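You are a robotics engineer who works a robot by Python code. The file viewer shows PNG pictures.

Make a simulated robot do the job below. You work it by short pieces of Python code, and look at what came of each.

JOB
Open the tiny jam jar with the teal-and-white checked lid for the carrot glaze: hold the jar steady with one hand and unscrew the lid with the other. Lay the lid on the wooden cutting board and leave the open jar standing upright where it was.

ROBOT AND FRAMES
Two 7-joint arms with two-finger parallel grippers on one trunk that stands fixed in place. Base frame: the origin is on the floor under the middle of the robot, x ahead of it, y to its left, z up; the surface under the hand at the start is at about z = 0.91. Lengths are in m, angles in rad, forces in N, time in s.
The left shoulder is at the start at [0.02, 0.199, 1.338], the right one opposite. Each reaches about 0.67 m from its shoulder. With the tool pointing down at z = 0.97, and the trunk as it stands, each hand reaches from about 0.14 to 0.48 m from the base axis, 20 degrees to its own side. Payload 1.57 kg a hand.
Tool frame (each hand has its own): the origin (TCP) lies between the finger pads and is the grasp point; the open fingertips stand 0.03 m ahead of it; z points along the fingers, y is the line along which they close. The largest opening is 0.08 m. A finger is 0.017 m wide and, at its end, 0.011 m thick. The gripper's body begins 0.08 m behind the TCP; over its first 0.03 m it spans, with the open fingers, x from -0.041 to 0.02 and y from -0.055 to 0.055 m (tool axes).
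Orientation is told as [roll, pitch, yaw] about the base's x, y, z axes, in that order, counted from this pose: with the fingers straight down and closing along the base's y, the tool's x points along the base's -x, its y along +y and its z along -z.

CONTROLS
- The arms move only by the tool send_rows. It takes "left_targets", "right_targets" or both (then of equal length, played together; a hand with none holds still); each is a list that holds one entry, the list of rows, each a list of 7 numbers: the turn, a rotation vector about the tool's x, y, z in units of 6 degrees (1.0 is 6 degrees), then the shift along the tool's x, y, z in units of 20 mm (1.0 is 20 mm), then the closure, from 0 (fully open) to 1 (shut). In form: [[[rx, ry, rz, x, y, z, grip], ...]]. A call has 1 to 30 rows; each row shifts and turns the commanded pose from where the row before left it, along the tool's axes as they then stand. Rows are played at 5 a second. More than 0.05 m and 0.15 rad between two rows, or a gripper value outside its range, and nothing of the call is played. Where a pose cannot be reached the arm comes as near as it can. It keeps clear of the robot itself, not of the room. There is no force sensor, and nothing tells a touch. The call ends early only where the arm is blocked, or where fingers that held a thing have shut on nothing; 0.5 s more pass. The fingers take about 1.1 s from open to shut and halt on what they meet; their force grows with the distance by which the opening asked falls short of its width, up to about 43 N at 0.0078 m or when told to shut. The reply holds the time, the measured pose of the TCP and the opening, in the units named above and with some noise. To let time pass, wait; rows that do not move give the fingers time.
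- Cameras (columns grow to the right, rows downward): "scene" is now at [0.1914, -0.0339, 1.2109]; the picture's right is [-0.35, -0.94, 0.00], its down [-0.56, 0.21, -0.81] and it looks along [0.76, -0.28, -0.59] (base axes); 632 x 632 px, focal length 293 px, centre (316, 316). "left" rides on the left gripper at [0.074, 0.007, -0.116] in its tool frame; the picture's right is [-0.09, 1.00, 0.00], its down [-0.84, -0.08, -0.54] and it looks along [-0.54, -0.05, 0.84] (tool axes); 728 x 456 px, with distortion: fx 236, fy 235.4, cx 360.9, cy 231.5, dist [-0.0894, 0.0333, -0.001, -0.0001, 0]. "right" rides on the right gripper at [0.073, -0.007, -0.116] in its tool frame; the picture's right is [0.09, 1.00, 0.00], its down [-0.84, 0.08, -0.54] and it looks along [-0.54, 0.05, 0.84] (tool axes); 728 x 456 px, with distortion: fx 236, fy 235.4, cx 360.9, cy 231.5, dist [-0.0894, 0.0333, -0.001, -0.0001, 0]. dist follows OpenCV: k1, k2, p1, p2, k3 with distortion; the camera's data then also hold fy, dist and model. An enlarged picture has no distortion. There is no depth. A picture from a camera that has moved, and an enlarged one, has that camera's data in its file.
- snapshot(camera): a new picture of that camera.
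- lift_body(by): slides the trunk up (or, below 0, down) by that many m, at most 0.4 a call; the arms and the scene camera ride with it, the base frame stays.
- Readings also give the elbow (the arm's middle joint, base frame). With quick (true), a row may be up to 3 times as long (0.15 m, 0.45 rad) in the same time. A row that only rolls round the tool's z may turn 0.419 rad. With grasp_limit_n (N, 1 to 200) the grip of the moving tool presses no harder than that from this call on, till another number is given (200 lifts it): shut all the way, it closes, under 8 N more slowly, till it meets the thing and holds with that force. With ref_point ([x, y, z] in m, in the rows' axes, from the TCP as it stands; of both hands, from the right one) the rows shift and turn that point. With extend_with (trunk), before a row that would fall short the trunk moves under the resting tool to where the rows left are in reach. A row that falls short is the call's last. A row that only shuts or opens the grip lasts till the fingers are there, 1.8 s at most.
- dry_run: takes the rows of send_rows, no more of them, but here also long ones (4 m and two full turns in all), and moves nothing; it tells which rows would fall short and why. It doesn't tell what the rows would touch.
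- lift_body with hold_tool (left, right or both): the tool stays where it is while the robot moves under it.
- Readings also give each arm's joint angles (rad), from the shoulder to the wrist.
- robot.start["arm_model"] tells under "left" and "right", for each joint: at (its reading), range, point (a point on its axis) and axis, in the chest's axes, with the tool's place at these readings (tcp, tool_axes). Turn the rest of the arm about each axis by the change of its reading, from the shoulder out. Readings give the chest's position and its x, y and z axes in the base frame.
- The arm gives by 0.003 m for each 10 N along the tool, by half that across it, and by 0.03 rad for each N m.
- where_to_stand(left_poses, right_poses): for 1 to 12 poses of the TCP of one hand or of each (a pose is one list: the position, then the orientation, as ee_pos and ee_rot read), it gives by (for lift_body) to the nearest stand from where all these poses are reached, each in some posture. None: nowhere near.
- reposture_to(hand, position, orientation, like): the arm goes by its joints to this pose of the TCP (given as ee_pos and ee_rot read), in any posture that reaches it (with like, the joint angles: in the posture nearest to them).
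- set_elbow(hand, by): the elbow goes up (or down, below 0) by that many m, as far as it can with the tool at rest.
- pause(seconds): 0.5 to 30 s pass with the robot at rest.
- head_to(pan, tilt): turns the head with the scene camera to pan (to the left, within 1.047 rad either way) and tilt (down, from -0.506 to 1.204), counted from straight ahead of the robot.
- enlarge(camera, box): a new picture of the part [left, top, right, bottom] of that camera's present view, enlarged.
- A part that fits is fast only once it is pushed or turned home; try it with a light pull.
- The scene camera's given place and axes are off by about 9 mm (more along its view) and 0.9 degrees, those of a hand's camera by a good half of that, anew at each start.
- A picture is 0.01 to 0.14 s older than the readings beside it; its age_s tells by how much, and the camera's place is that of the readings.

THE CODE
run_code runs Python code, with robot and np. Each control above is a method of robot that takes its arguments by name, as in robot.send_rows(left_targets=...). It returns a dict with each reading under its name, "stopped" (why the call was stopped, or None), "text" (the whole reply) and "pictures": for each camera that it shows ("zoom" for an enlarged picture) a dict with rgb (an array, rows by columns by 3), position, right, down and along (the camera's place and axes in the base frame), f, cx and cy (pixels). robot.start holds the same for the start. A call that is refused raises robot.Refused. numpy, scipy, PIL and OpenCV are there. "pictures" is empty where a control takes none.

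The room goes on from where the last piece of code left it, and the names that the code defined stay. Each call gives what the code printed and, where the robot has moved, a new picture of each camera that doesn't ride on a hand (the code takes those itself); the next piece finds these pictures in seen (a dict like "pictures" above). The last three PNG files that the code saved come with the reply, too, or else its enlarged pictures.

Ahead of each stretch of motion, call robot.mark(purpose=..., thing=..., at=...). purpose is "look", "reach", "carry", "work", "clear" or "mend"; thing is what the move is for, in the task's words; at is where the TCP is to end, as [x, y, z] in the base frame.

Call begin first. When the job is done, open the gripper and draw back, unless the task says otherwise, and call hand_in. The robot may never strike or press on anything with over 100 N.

Request:
begin()

```text
The code runs in /workdir/runs/start0.
time_s: 0.0
left_ee_pos: [0.3935, 0.1057, 1.1777]
left_ee_rot: [-0.001, 0.001, 0.001]
left_gripper_width: 0.0801
left_joint angles: [1.353, 0.323, -0.997, 1.382, 1.244, -2.011, 0.925]
left_elbow: [0.2503, 0.2546, 1.3039]
right_ee_pos: [0.344, -0.2341, 1.1973]
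right_ee_rot: [0.0, -0.001, 0.0]
right_gripper_width: 0.08
right_joint angles: [1.354, 0.864, -0.983, 1.763, -1.637, 2.011, -2.3]
right_elbow: [0.1904, -0.3681, 1.3161]
trunk travel left (down, up): [-0.713, 0.527]
chest position: [-0.0007, -0.0012, 1.3383]
chest axes: [[1.0, 0.0, 0.0], [0.0, 1.0, 0.0], [0.0, 0.0, 1.0]]
head pan, tilt: [-0.354, 0.634]
at 0 s; pictures: scene
```

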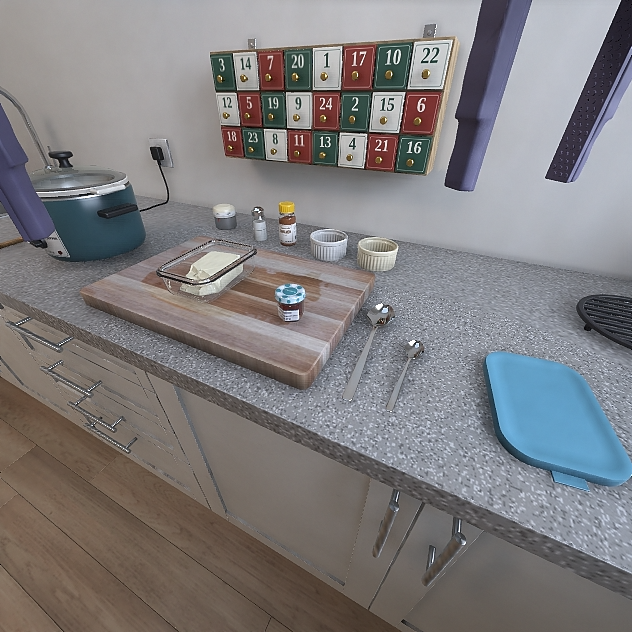

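```python
import json
from PIL import Image
print(robot.start.keys())
print(robot.start['text'])
print(robot.start['arm_model'])
p=robot.start['pictures']['scene']
print({k:v for k,v in p.items() if k!='rgb'})
z=robot.enlarge(camera='scene',box=[240,250,346,356])
print(z['text'])
Image.fromarray(z['pictures']['zoom']['rgb']).save('z.png')
L=robot.snapshot(camera='left');R=robot.snapshot(camera='right')
Image.fromarray(L['pictures']['left']['rgb']).save('l.png')
Image.fromarray(R['pictures']['right']['rgb']).save('r.png')
for q in (z['pictures']['zoom'],L['pictures']['left'],R['pictures']['right']): print({k:v for k,v in q.items() if k!='rgb'})
```

```text
dict_keys(['stopped', 'text', 'time_s', 'left_ee_pos', 'left_ee_rot', 'left_gripper_width', 'left_joint angles', 'left_elbow', 'right_ee_pos', 'right_ee_rot', 'right_gripper_width', 'right_joint angles', 'right_elbow', 'trunk travel left (down, up)', 'chest position', 'chest axes', 'head pan, tilt', 'pictures', 'arm_model'])
time_s: 0.0
left_ee_pos: [0.3935, 0.1057, 1.1777]
left_ee_rot: [-0.001, 0.001, 0.001]
left_gripper_width: 0.0801
left_joint angles: [1.353, 0.323, -0.997, 1.382, 1.244, -2.011, 0.925]
left_elbow: [0.2503, 0.2546, 1.3039]
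right_ee_pos: [0.344, -0.2341, 1.1973]
right_ee_rot: [0.0, -0.001, 0.0]
right_gripper_width: 0.08
right_joint angles: [1.354, 0.864, -0.983, 1.763, -1.637, 2.011, -2.3]
right_elbow: [0.1904, -0.3681, 1.3161]
trunk travel left (down, up): [-0.713, 0.527]
chest position: [-0.0007, -0.0012, 1.3383]
chest axes: [[1.0, 0.0, 0.0], [0.0, 1.0, 0.0], [0.0, 0.0, 1.0]]
head pan, tilt: [-0.354, 0.634]
{'left': {'at': [1.35211, 0.32289, -0.99693, 1.38213, 1.2439, -2.0101, 0.92502], 'range': [[-1.15192, 2.96706], [-0.40143, 2.56563], [-2.56563, 2.56563], [0.03491, 2.51327], [-2.86234, 2.86234], [-2.00713, 2.00713], [-3.00197, 3.00197]], 'point': [[0.02, 0.1378, 0.0], [0.02, 0.1989, 0.0], [0.0864, 0.2217, -0.0148], [0.2513, 0.254, -0.0369], [0.3118, 0.215, -0.0144], [0.3936, 0.1065, 0.0494], [0.3936, 0.1065, -0.0056]], 'axis': [[0.0, -1.0, 0.0], [0.217, 0.0, 0.9762], [-0.9257, -0.3173, 0.2058], [-0.0141, -0.5149, -0.8571], [-0.5448, 0.7227, -0.4252], [-0.7985, -0.602, 0.0], [0.0001, 0.0, 1.0]], 'slides': [False, False, False, False, False, False, False], 'tcp': [0.3936, 0.1065, -0.1606], 'tool_axes': [[-1.0, -0.0002, 0.0001], [-0.0002, 1.0, 0.0], [-0.0001, 0.0, -1.0]]}, 'right': {'at': [1.35472, 0.86464, -0.98279, 1.76226, -1.63677, 2.00975, -2.30052], 'range': [[-1.15192, 2.96706], [-0.40143, 2.56563], [-2.56563, 2.56563], [0.03491, 2.51327], [-2.86234, 2.86234], [-2.00713, 2.00713], [-3.00197, 3.00197]], 'point': [[0.02, -0.1378, 0.0], [0.02, -0.1989, 0.0], [0.0655, -0.2535, -0.01], [0.1909, -0.3668, -0.0226], [0.2535, -0.336, 0.0058], [0.3441, -0.2347, 0.0697], [0.3441, -0.2347, 0.0147]], 'axis': [[0.0, -1.0, 0.0], [-0.2144, 0.0, -0.9767], [0.6338, -0.7609, -0.1391], [-0.2338, -0.3599, 0.9032], [0.6032, 0.6748, 0.4251], [-0.7455, 0.6666, -0.0004], [0.0003, -0.0001, -1.0]], 'slides':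 [False, False, False, False, False, False, False], 'tcp': [0.3442, -0.2347, -0.1403], 'tool_axes': [[-1.0, -0.0002, -0.0003], [-0.0002, 1.0, -0.0001], [0.0003, -0.0001, -1.0]]}}
{'position': array([ 0.1914, -0.0339,  1.2109]), 'right': array([-0.3473, -0.9377,  0.    ]), 'down': array([-0.5555,  0.2057, -0.8057]), 'along': array([ 0.7555, -0.2798, -0.5923]), 'f': 293.0, 'cx': 316.0, 'cy': 316.0, 'age_s': 0.083}
5.96 times; it has an f, cx and cy of its own
{'position': array([ 0.1914, -0.0339,  1.2109]), 'right': array([-0.3473, -0.9377,  0.    ]), 'down': array([-0.5555,  0.2057, -0.8057]), 'along': array([ 0.7555, -0.2798, -0.5923]), 'f': 1746.7, 'cx': 453.1, 'cy': 393.5, 'age_s': 0.083}
{'position': array([0.3187, 0.1127, 1.2919]), 'right': array([9.160e-02, 9.958e-01, 5.000e-04]), 'down': array([ 0.8367, -0.0772,  0.5422]), 'along': array([ 0.54  , -0.0492, -0.8402]), 'f': 236.0, 'cx': 360.9, 'cy': 231.5, 'fy': 235.4, 'dist': array([-0.0894,  0.0333, -0.001 , -0.0001,  0.    ]), 'model': 'radial', 'age_s': 0.087}
{'position': array([ 0.2713, -0.2411,  1.3133]), 'right': array([-9.180e-02,  9.957e-01,  5.000e-04]), 'down': array([0.8371, 0.0769, 0.5416]), 'along': array([ 0.5393,  0.0502, -0.8407]), 'f': 236.0, 'cx': 360.9, 'cy': 231.5, 'fy': 235.4, 'dist': array([-0.0894,  0.0333, -0.001 , -0.0001,  0.    ]), 'model': 'radial', 'age_s': 0.102}
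at 0 s; pictures: z.png, l.png, r.png
```

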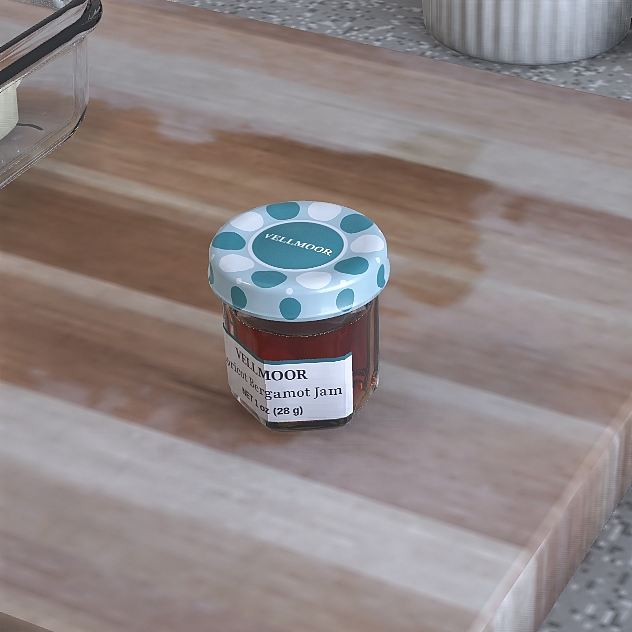

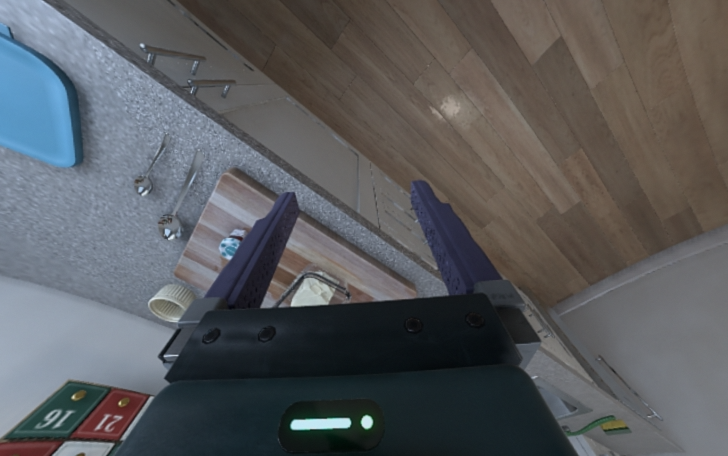

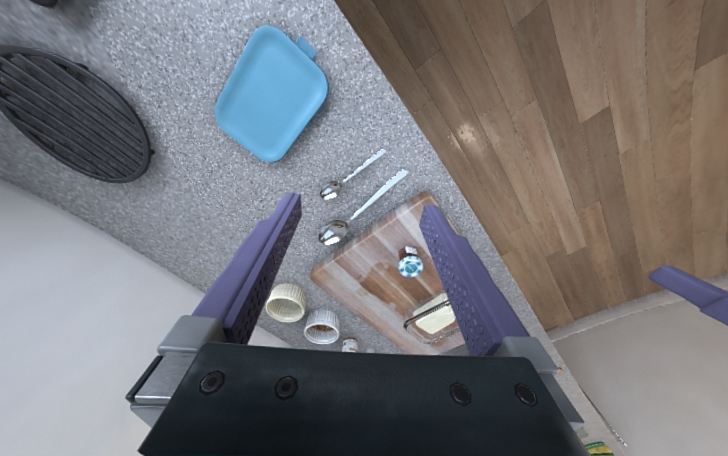

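```python
import cv2
from scipy.spatial.transform import Rotation as Rot
zs=z['pictures']['zoom']
zr=robot.enlarge(camera='right',box=[370,222,450,302])['pictures']['zoom']
zl=robot.enlarge(camera='left',box=[190,205,270,285])['pictures']['zoom']
Image.fromarray(zr['rgb']).save('zr.png');Image.fromarray(zl['rgb']).save('zl.png')
for q in (zr,zl): print(q['rgb'].shape,{k:v for k,v in q.items() if k!='rgb'})
zb=robot.enlarge(camera='scene',box=[60,130,440,510])['pictures']['zoom']
Image.fromarray(zb['rgb']).save('zb.png')
```

```text
(453, 728, 3) {'position': array([ 0.2713, -0.2411,  1.3133]), 'right': array([-9.180e-02,  9.957e-01,  5.000e-04]), 'down': array([0.8371, 0.0769, 0.5416]), 'along': array([ 0.5393,  0.0502, -0.8407]), 'f': 1308.1, 'cx': 86.4, 'cy': 53.1, 'age_s': 0.102}
(453, 728, 3) {'position': array([0.3187, 0.1127, 1.2919]), 'right': array([9.160e-02, 9.958e-01, 5.000e-04]), 'down': array([ 0.8367, -0.0772,  0.5422]), 'along': array([ 0.54  , -0.0492, -0.8402]), 'f': 1275.9, 'cx': 1096.0, 'cy': 149.0, 'age_s': 0.087}
at 0 s; pictures: zr.png, zl.png, zb.png
```

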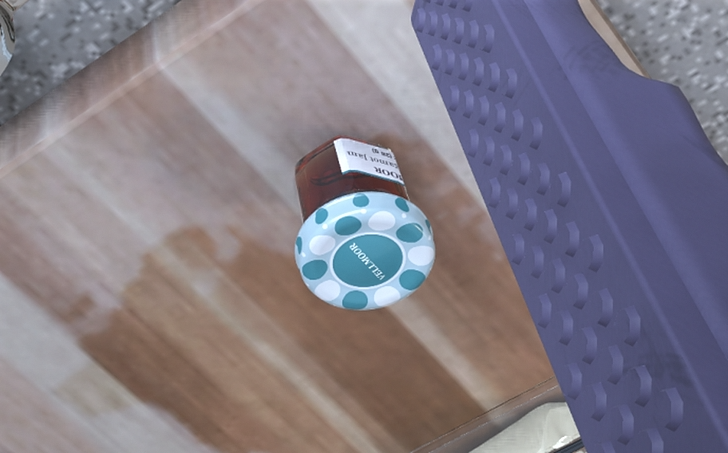

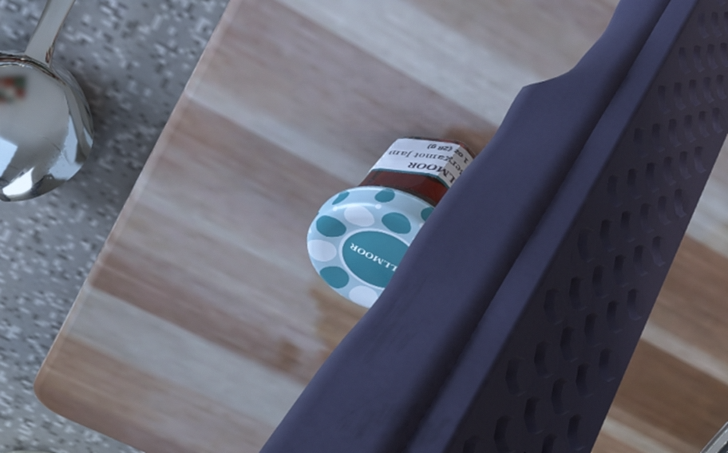

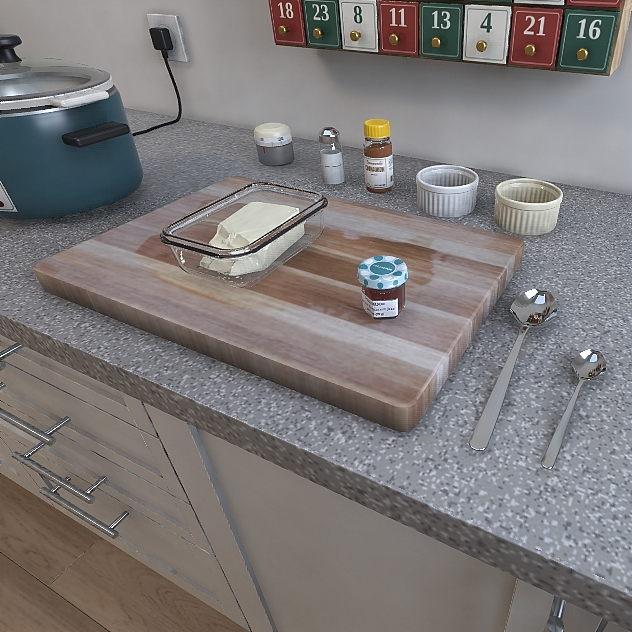

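```python
def ray(c,u,v):
    if 'dist' in c:
        K=np.array([[c['f'],0,c['cx']],[0,c['fy'],c['cy']],[0,0,1]])
        x,y=cv2.undistortPoints(np.array([[[u,v]]],float),K,np.array(c['dist']))[0,0]
    else: x,y=(u-c['cx'])/c['f'],(v-c['cy'])/c['f']
    d=x*np.array(c['right'])+y*np.array(c['down'])+np.array(c['along'])
    return np.array(c['position']),d/np.linalg.norm(d)
def proj(c,P):
    P=np.atleast_2d(P)-c['position']
    q=np.stack([P@c['right'],P@c['down'],P@c['along']],1)
    if 'dist' in c:
        K=np.array([[c['f'],0,c['cx']],[0,c['fy'],c['cy']],[0,0,1]])
        return cv2.projectPoints(q,np.zeros(3),np.zeros(3),K,np.array(c['dist']))[0][:,0]
    return np.stack([c['cx']+c['f']*q[:,0]/q[:,2],c['cy']+c['f']*q[:,1]/q[:,2]],1)
def tri(*obs):
    A=np.zeros((3,3));b=np.zeros(3);rs=[ray(*o) for o in obs]
    for o,d in rs:
        M=np.eye(3)-np.outer(d,d);A+=M;b+=M@o
    P=np.linalg.solve(A,b)
    return P,[round(float(np.linalg.norm(np.cross(P-o,d))),4) for o,d in rs]
def onz(c,u,v,z):
    o,d=ray(c,u,v);return o+d*(z-o[2])/d[2]
np.set_printoptions(precision=4,suppress=True)
print('lid',tri((zs,298,245),(zr,366,260),(zl,380,259)))
print('lid',tri((zs,298,245),(zr,366,260)),tri((zr,366,260),(zl,380,259)))
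# 'R' end
print('R',tri((zs,327,253),(zr,353,247),(zl,355,247)),tri((zr,353,247),(zl,355,247)))
# label corner top right
print('labTR',tri((zs,351,355),(zr,341,173),(zl,371,170)),tri((zr,341,173),(zl,371,170)))
print('labBR',tri((zs,353,414),(zr,335,141),(zl,397,139)),tri((zr,335,141),(zl,397,139)))
S=robot.start['pictures']['scene'];Lp=L['pictures']['left'];Rp=R['pictures']['right']
print('board corner',tri((zb,413,406),(Lp,229,171),(Rp,426,194)))
print('board corner far',tri((zb,523,241),(Lp,174,274),(Rp,310,274)))
def crop(c,box,s,name):
    im=Image.fromarray(c['rgb']).crop(box);im=im.resize((int(im.width*s),int(im.height*s)),Image.BICUBIC);im.save(name)
crop(zs,(180,180,420,450),4,'a.png');crop(zr,(270,110,470,330),4,'b.png');crop(zl,(290,110,490,330),4,'c.png')
```

```text
lid (array([ 0.5401, -0.1241,  0.9914]), [0.0007, 0.0071, 0.0074])
lid (array([ 0.5495, -0.1243,  0.9882]), [0.0023, 0.0023]) (array([ 0.54  , -0.1245,  0.9911]), [0.0073, 0.0073])
R (array([ 0.5348, -0.1296,  0.9914]), [0.0005, 0.0073, 0.0073]) (array([ 0.5347, -0.1299,  0.9914]), [0.0073, 0.0073])
labTR (array([ 0.5233, -0.1314,  0.9681]), [0.001, 0.0074, 0.008]) (array([ 0.5233, -0.1319,  0.9675]), [0.0077, 0.0077])
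labBR (array([ 0.5226, -0.1308,  0.9511]), [0.0007, 0.0075, 0.0078]) (array([ 0.5226, -0.1312,  0.9507]), [0.0076, 0.0076])
board corner (array([ 0.4226, -0.1105,  0.9367]), [0.0056, 0.0085, 0.0039])
board corner far (array([ 0.6222, -0.3156,  0.9405]), [0.0019, 0.0051, 0.0048])
at 0 s; pictures: a.png, b.png, c.png
```

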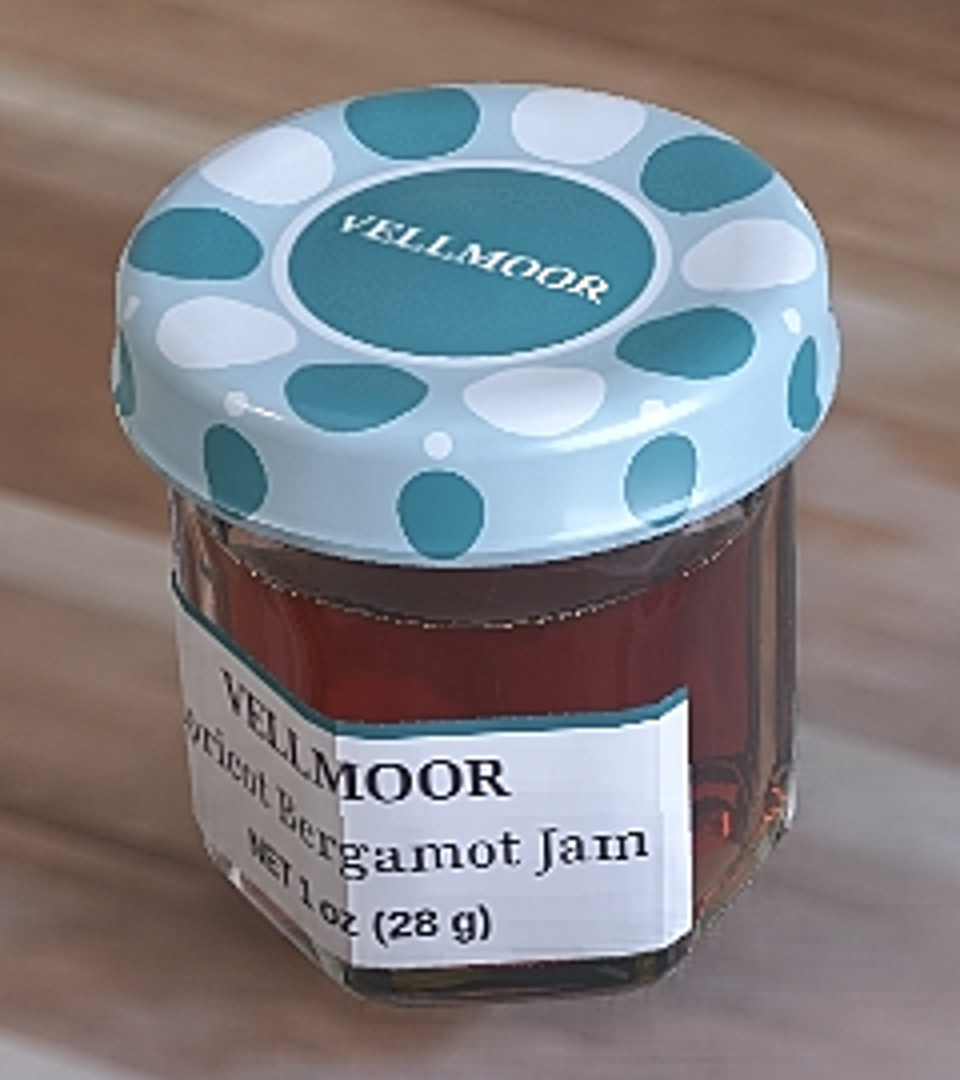

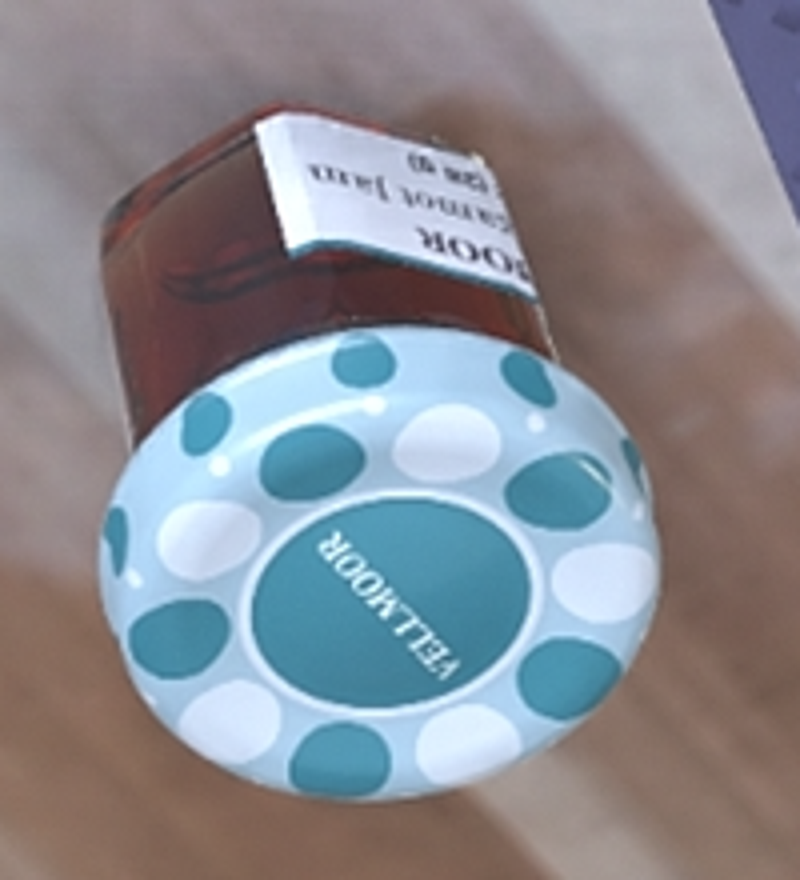

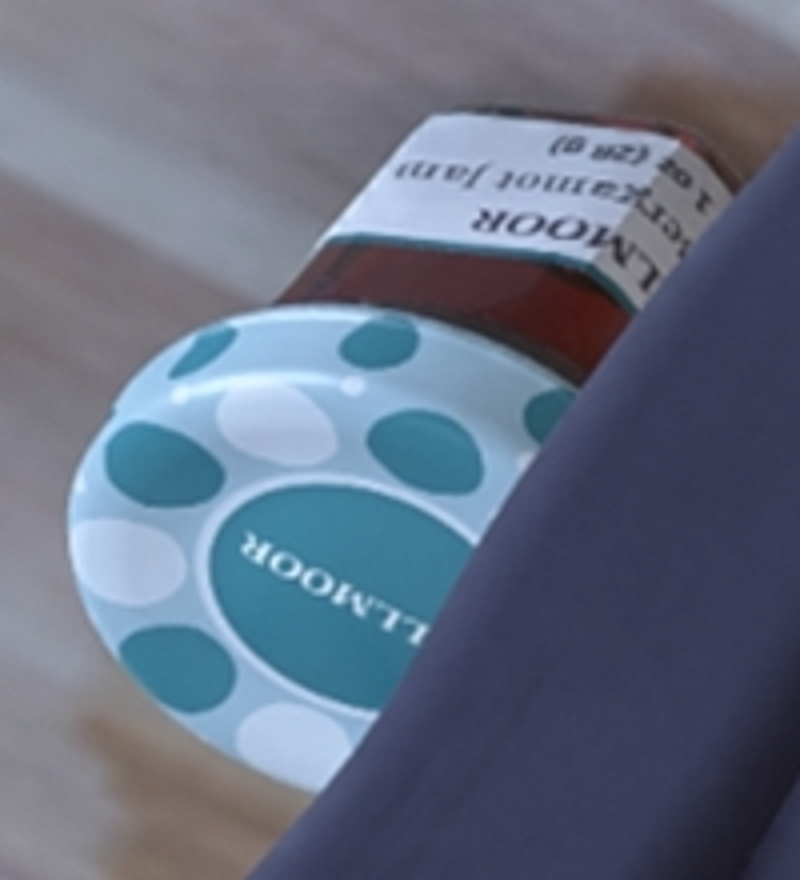

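```python
f1=robot.enlarge(camera='scene',box=[420,0,632,212])['pictures']['zoom']
f2=robot.enlarge(camera='scene',box=[0,100,160,260])['pictures']['zoom']
f3=robot.enlarge(camera='right',box=[608,245,728,325])['pictures']['zoom']
for n,q in zip('abc',(f1,f2,f3)): Image.fromarray(q['rgb']).save(n+'.png')
for nm,(u,v),zz in [('board near',(413,406),.942),('board left',(32,268),.942),('board far r',(523,241),.942),('board far l',(232,177),.942),('counter e1',(0,314),.91),('counter e2',(632,597),.91),('spoon end',(478,447),.91),('spoon2 end',(547,467),.91),('dish near',(235,283),.942),('dish right',(322,240),.942)]:
    print(nm,onz(zb,u,v,zz))
```

```text
board near [ 0.4253 -0.1105  0.942 ]
board left [0.7473 0.2025 0.942 ]
board far r [ 0.62  -0.312  0.942]
board far l [ 0.9434 -0.007   0.942 ]
counter e1 [0.7198 0.2377 0.91  ]
counter e2 [ 0.2704 -0.1903  0.91  ]
spoon end [ 0.3974 -0.1521  0.91  ]
spoon2 end [ 0.364  -0.1914  0.91  ]
dish near [0.6429 0.0035 0.942 ]
dish right [ 0.7028 -0.0954  0.942 ]
at 0 s; pictures: a.png, b.png, c.png
```

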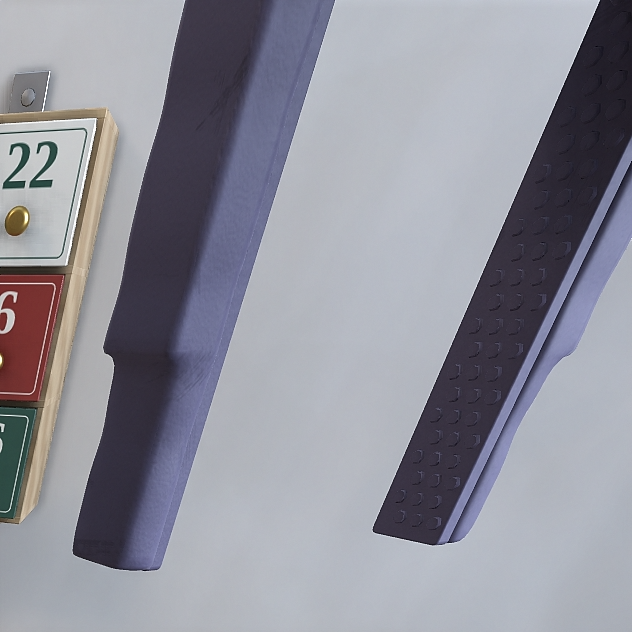

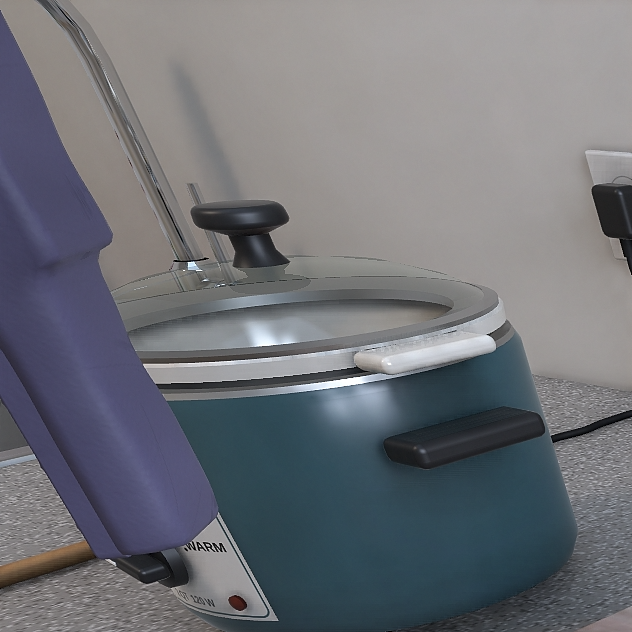

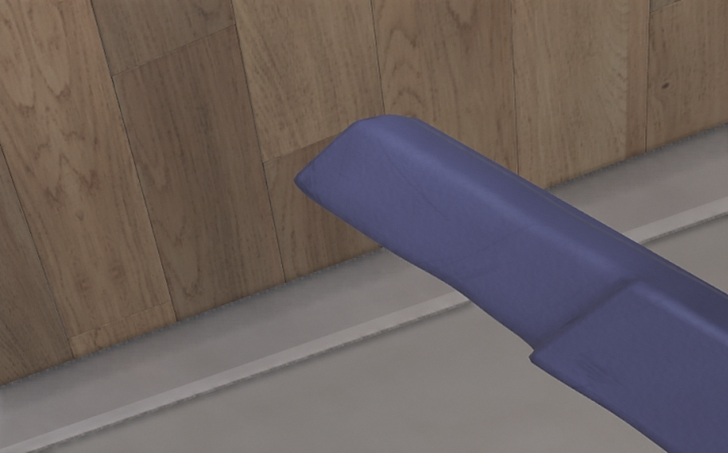

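```python
R0=np.diag([-1.,1,-1])
def Rof(rpy): return Rot.from_euler('xyz',rpy).as_matrix()@R0
def rpyof(Rm): return Rot.from_matrix(Rm@R0.T).as_euler('xyz')
def pose(rd,h): return np.array(rd[h+'_ee_pos']),Rof(rd[h+'_ee_rot'])
print(L.keys()); print(L['text'])
def enl(cam,box): return robot.enlarge(camera=cam,box=[int(b) for b in box])['pictures']['zoom']
lt1=enl('left',[225,170,345,245]);lt2=enl('left',[365,160,485,235])
rt1=enl('right',[230,170,350,245]);rt2=enl('right',[375,185,495,260])
lb1=enl('left',[170,280,290,355]);lb2=enl('left',[395,270,515,345])
rb1=enl('right',[190,325,310,400]);rb2=enl('right',[435,335,555,410])
def mosaic(cs,name,n=2):
    ims=[c['rgb'] if isinstance(c,dict) else c for c in cs];h=max(i.shape[0] for i in ims);w=max(i.shape[1] for i in ims)
    M=np.zeros((h*((len(ims)+n-1)//n),w*n,3),np.uint8)
    for k,i in enumerate(ims): M[k//n*h:k//n*h+i.shape[0],k%n*w:k%n*w+i.shape[1]]=i
    Image.fromarray(M).save(name);print(name,w,h)
def gam(c,g=.6): return (255*(c['rgb']/255.)**g).astype(np.uint8)
mosaic([gam(c) for c in (lt1,lt2,lb1,lb2)],'a.png');mosaic([gam(c) for c in (rt1,rt2,rb1,rb2)],'b.png')
for h,cs in (('left',(lt1,lt2)),('right',(rt1,rt2))):
    p,Rm=pose(robot.start,h)
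    for c,sy in zip(cs,(-1,1)):
        print(h,sy,proj(c,[p+Rm@np.array([sx*.007,sy*.04,.03]) for sx in (1,-1)]).ravel(),c['f'])
p,Rm=pose(robot.start,'right')
for sy in (1,-1): print(proj(f1,[p+Rm@np.array([sx*.007,sy*.04,.03]) for sx in (1,-1)]).ravel())
p,Rm=pose(robot.start,'left')
print(proj(f2,[p+Rm@np.array([sx*.007,-.04,.03]) for sx in (1,-1)]).ravel())
```

```text
dict_keys(['stopped', 'text', 'taken', 'pictures'])
taken
a.png 728 453
b.png 728 453
left -1 [469.5216 218.3595 496.0335 321.6108] 1379.4
left 1 [322.1616 218.8718 317.1607 327.4938] 1381.4
right -1 [446.6484 136.9318 451.6261 246.4448] 1381.4
right 1 [268.699  104.6326 242.4366 208.8921] 1381.4
[171.6226 561.5226 122.804  546.9844]
[441.1531 532.6916 384.1155 521.103 ]
[ 60.2659 580.2469 101.62   543.8668]
at 0 s; pictures: a.png, b.png
```

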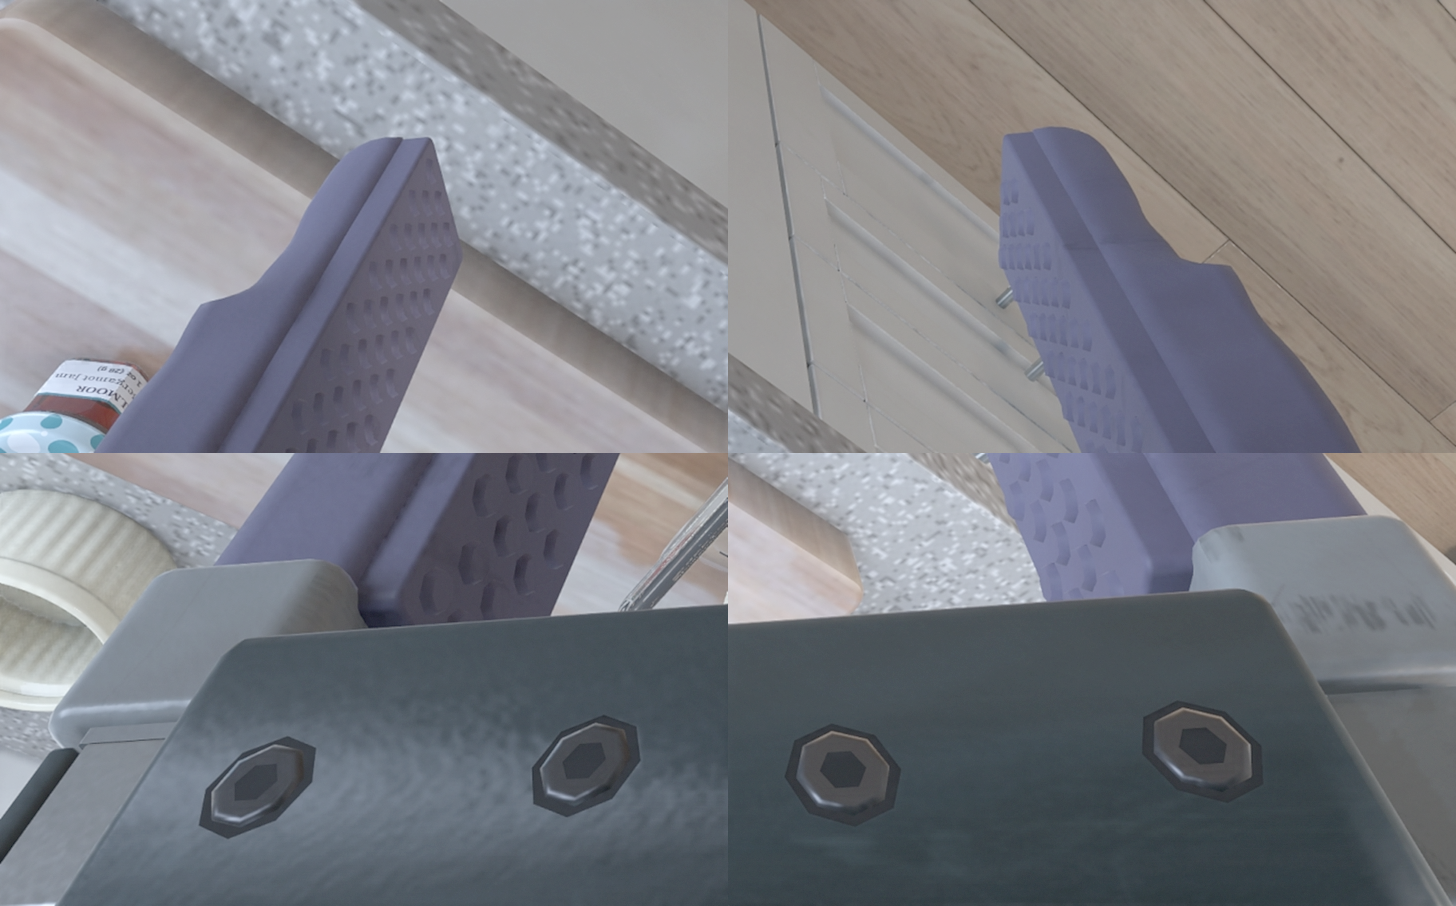

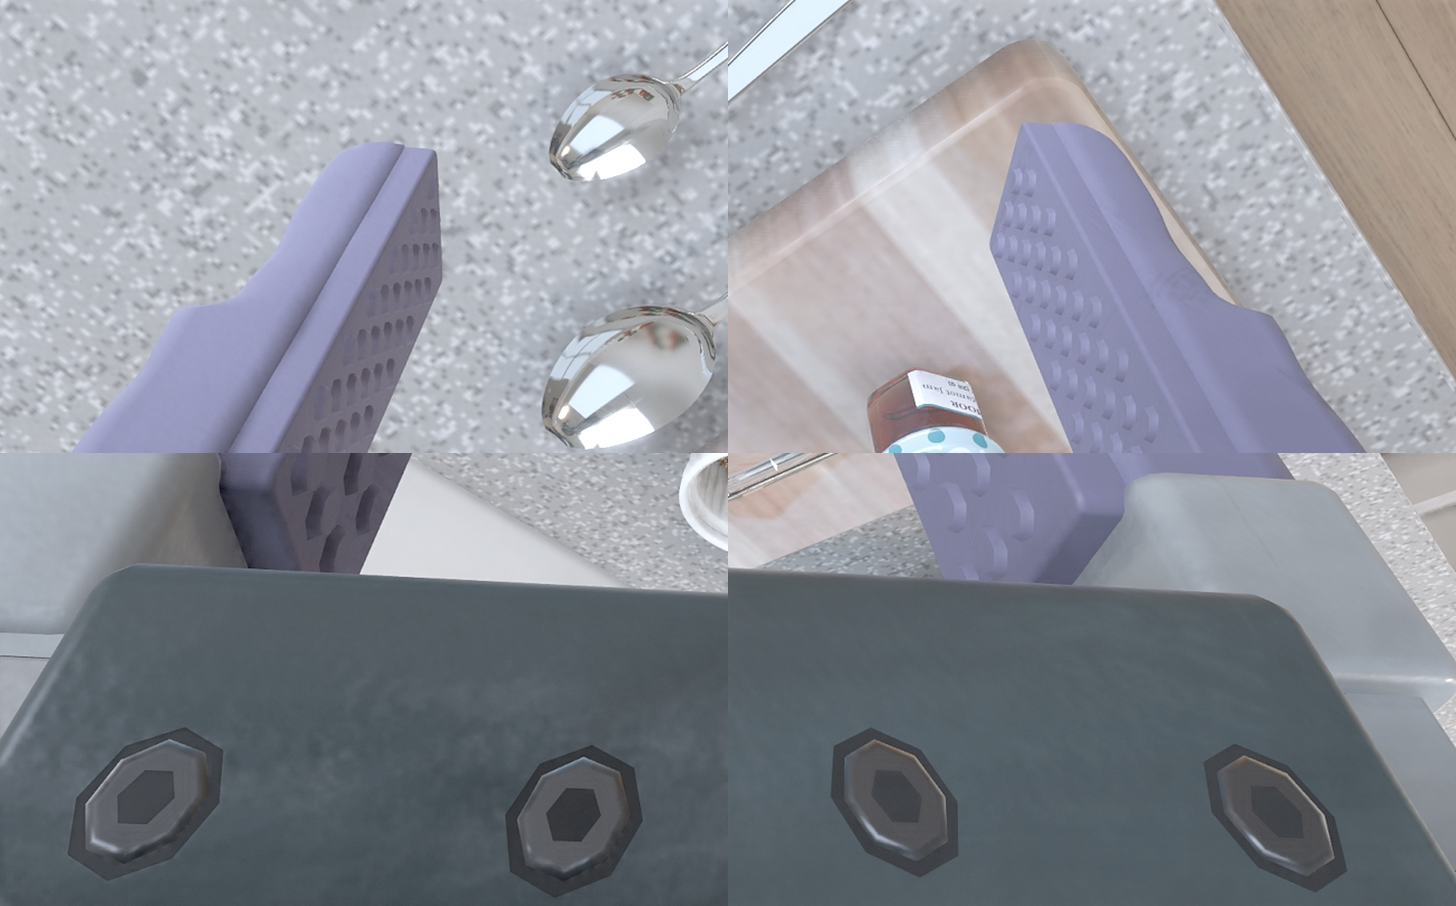

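```python
from scipy.optimize import least_squares
def cor(c,e):
    A=np.stack([c['right'],c['down'],c['along']],1)
    d=dict(c);d['position']=np.array(c['position'])+A@e[:3]
    B=A@Rot.from_rotvec(e[3:]).as_matrix()
    d['right'],d['down'],d['along']=B.T
    return d
PL=pose(robot.start,'left');PR=pose(robot.start,'right')
# tool pose consistent with the camera's given pose
def toolof(c,h):
    s=1 if h=='left' else -1
    A=np.stack([c['right'],c['down'],c['along']],1)
    Rm=A@CA[h].T
    return np.array(c['position'])-Rm@CP[h],Rm
def orth(A): u,_,v=np.linalg.svd(A);return u@v
for h,c,P in (('left',Lp,PL),('right',Rp,PR)):
    print(P[1].T@(c['position']-P[0]),P[1].T@np.stack([c['right'],c['down'],c['along']],1))
    print(R0.T@(c['position']-P[0]))
tipobs=[('left',lt1,PL,1,-.04,431,138),('left',lt1,PL,-1,-.04,462,256),('left',lt2,PL,1,.04,275,134),('left',lt2,PL,-1,.04,271,262),
('right',rt1,PR,1,-.04,437,150),('right',rt1,PR,-1,-.04,442,274),('right',rt2,PR,1,.04,293,124),('right',rt2,PR,-1,.04,262,245),
('scene',f1,PR,1,-.04,440,544),('scene',f1,PR,-1,-.04,373,532),('scene',f1,PR,1,.04,160,569),('scene',f2,PL,1,-.04,97,558)]
scr=[('left',lb1,PL,0,256,329),('left',lb1,PL,1,584,308),('left',lb2,PL,2,115,316),('left',lb2,PL,3,475,292),
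('right',rb1,PR,0,146,344),('right',rb1,PR,1,573,361),('right',rb2,PR,2,169,344),('right',rb2,PR,3,551,358)]
def A_(u,v): return ('scene',zs,180+u/4,180+v/4)
def B_(u,v): return ('right',zr,270+u/4,110+v/4)
def C_(u,v): return ('left',zl,290+u/4,110+v/4)
pts={'lid':[A_(472,261),B_(391,602)],
'R':[A_(592,290),B_(331,545),C_(254,549)],
'd1':[A_(438,444),B_(536,423),C_(352,386)],
'd2':[A_(652,408),B_(374,405),C_(181,394)],
'teal1':[A_(686,343),B_(312,462),C_(163,465)],
'teal2':[A_(354,397),B_(557,491),C_(426,451)],
'labTM':[A_(335,722),B_(537,300),C_(590,266)],
'labTR':[A_(660,706),B_(320,245),C_(338,243)],
'labBM':[A_(352,966),B_(482,157),C_(665,133)],
'labBR':[A_(668,951),B_(283,113),C_(435,116)]}
def solve(verbose=True):
    names=list(pts)
    x0=np.r_[np.zeros(18),.008,.03,0,.02,-.092,.04,.022,np.concatenate([tri(*[o[1:] for o in pts[n]])[0] for n in names])]
    def res(x):
        E=dict(scene=x[:6],left=x[6:12],right=x[12:18]);w,zt,dy,xs,zs_,y1,y2=x[18:25]
        r=[E['scene'][:3]/[.005,.005,.008],E['scene'][3:]/.009]
        for h in('left','right'): r+=[E[h][:3]/.004,E[h][3:]/.006]
        r+=[[(w-.008)/.001,(zt-.03)/.001,dy/.0007,(xs-.02)/.002,(zs_+.092)/.02]]
        for cam,c,P,sx,y,u,v in tipobs:
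            r.append((proj(cor(c,E[cam]),P[0]+P[1]@[sx*w,y+np.sign(y)*dy,zt])[0]-[u,v])/c['f']/(.004 if cam=='scene' else .002))
        for cam,c,P,k,u,v in scr:
            r.append((proj(cor(c,E[cam]),P[0]+P[1]@[xs,[-y1,-y2,y2,y1][k],zs_])[0]-[u,v])/c['f']/.004)
        for i,n in enumerate(names):
            for cam,c,u,v in pts[n]: r.append((proj(cor(c,E[cam]),x[25+3*i:28+3*i])[0]-[u,v])/c['f']/(.0015 if c['f']>600 else .004))
        return np.concatenate(r)
    s=least_squares(res,x0,x_scale=.01,loss='soft_l1');x=s.x
    cov=np.linalg.inv(s.jac.T@s.jac);sd=np.sqrt(np.diag(cov))
    E=dict(scene=x[:6],left=x[6:12],right=x[12:18])
    W={n:x[25+3*i:28+3*i] for i,n in enumerate(names)}
    if verbose:
        print(s.cost,E,x[18:25],'maxres',np.abs(s.fun).max(),np.abs(s.fun).argmax())
        for i,n in enumerate(names): print(n,W[n],sd[25+3*i:28+3*i])
    return E,W
E,W=solve()
def rect(c,z,x0,x1,y0,y1,s=.0005):
    X,Y=np.meshgrid(np.arange(x1,x0,-s),np.arange(y1,y0,-s),indexing='ij')
    uv=proj(c,np.stack([X.ravel(),Y.ravel(),np.full(X.size,z)],1)).astype(np.float32).reshape(*X.shape,2)
    return cv2.remap(c['rgb'],uv[...,0]-.5,uv[...,1]-.5,cv2.INTER_LINEAR)
ws=enl('scene',[260,240,440,420]);wl=enl('left',[90,120,300,290]);wr=enl('right',[290,135,500,290])
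for n,q in zip('abc',(ws,wl,wr)): crop(q,(0,0,q['rgb'].shape[1],q['rgb'].shape[0]),2,n+'.png')
```

```text
[ 0.0749  0.007  -0.1141] [[-0.0926 -0.8361 -0.5408]
 [ 0.9957 -0.0786 -0.0489]
 [-0.0016 -0.543   0.8397]]
[ 0.0748  0.007  -0.1142]
[ 0.0726 -0.007  -0.1161] [[ 0.0918 -0.8376 -0.5385]
 [ 0.9957  0.0769  0.0502]
 [-0.0006 -0.5408  0.8412]]
[ 0.0727 -0.007  -0.116 ]
11.621171114747794 {'scene': array([ 0.0023,  0.0024, -0.0042,  0.0032, -0.006 , -0.0158]), 'left': array([ 0.0032,  0.0088, -0.0051, -0.0034,  0.0094,  0.0038]), 'right': array([-0.0012, -0.0027,  0.005 ,  0.0041,  0.0032, -0.0024])} [ 0.008   0.03    0.0006  0.0194 -0.0887  0.0334  0.0183] maxres 2.198345386079544 7
lid [ 0.5468 -0.1237  0.9863] [0.0023 0.0008 0.0028]
R [ 0.5413 -0.1298  0.9864] [0.002  0.0007 0.0026]
d1 [ 0.5272 -0.1162  0.9865] [0.0019 0.0007 0.0025]
d2 [ 0.5267 -0.1293  0.9865] [0.0019 0.0007 0.0025]
teal1 [ 0.5327 -0.1332  0.9868] [0.0019 0.0007 0.0026]
teal2 [ 0.5336 -0.113   0.9866] [0.0019 0.0007 0.0026]
labTM [ 0.5326 -0.11    0.9637] [0.002  0.0007 0.0027]
labTR [ 0.5288 -0.1293  0.9632] [0.002  0.0007 0.0027]
labBM [ 0.5316 -0.1109  0.9455] [0.0021 0.0008 0.0029]
labBR [ 0.5284 -0.1294  0.945 ] [0.0021 0.0008 0.0029]
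at 0 s; pictures: a.png, b.png, c.png
```

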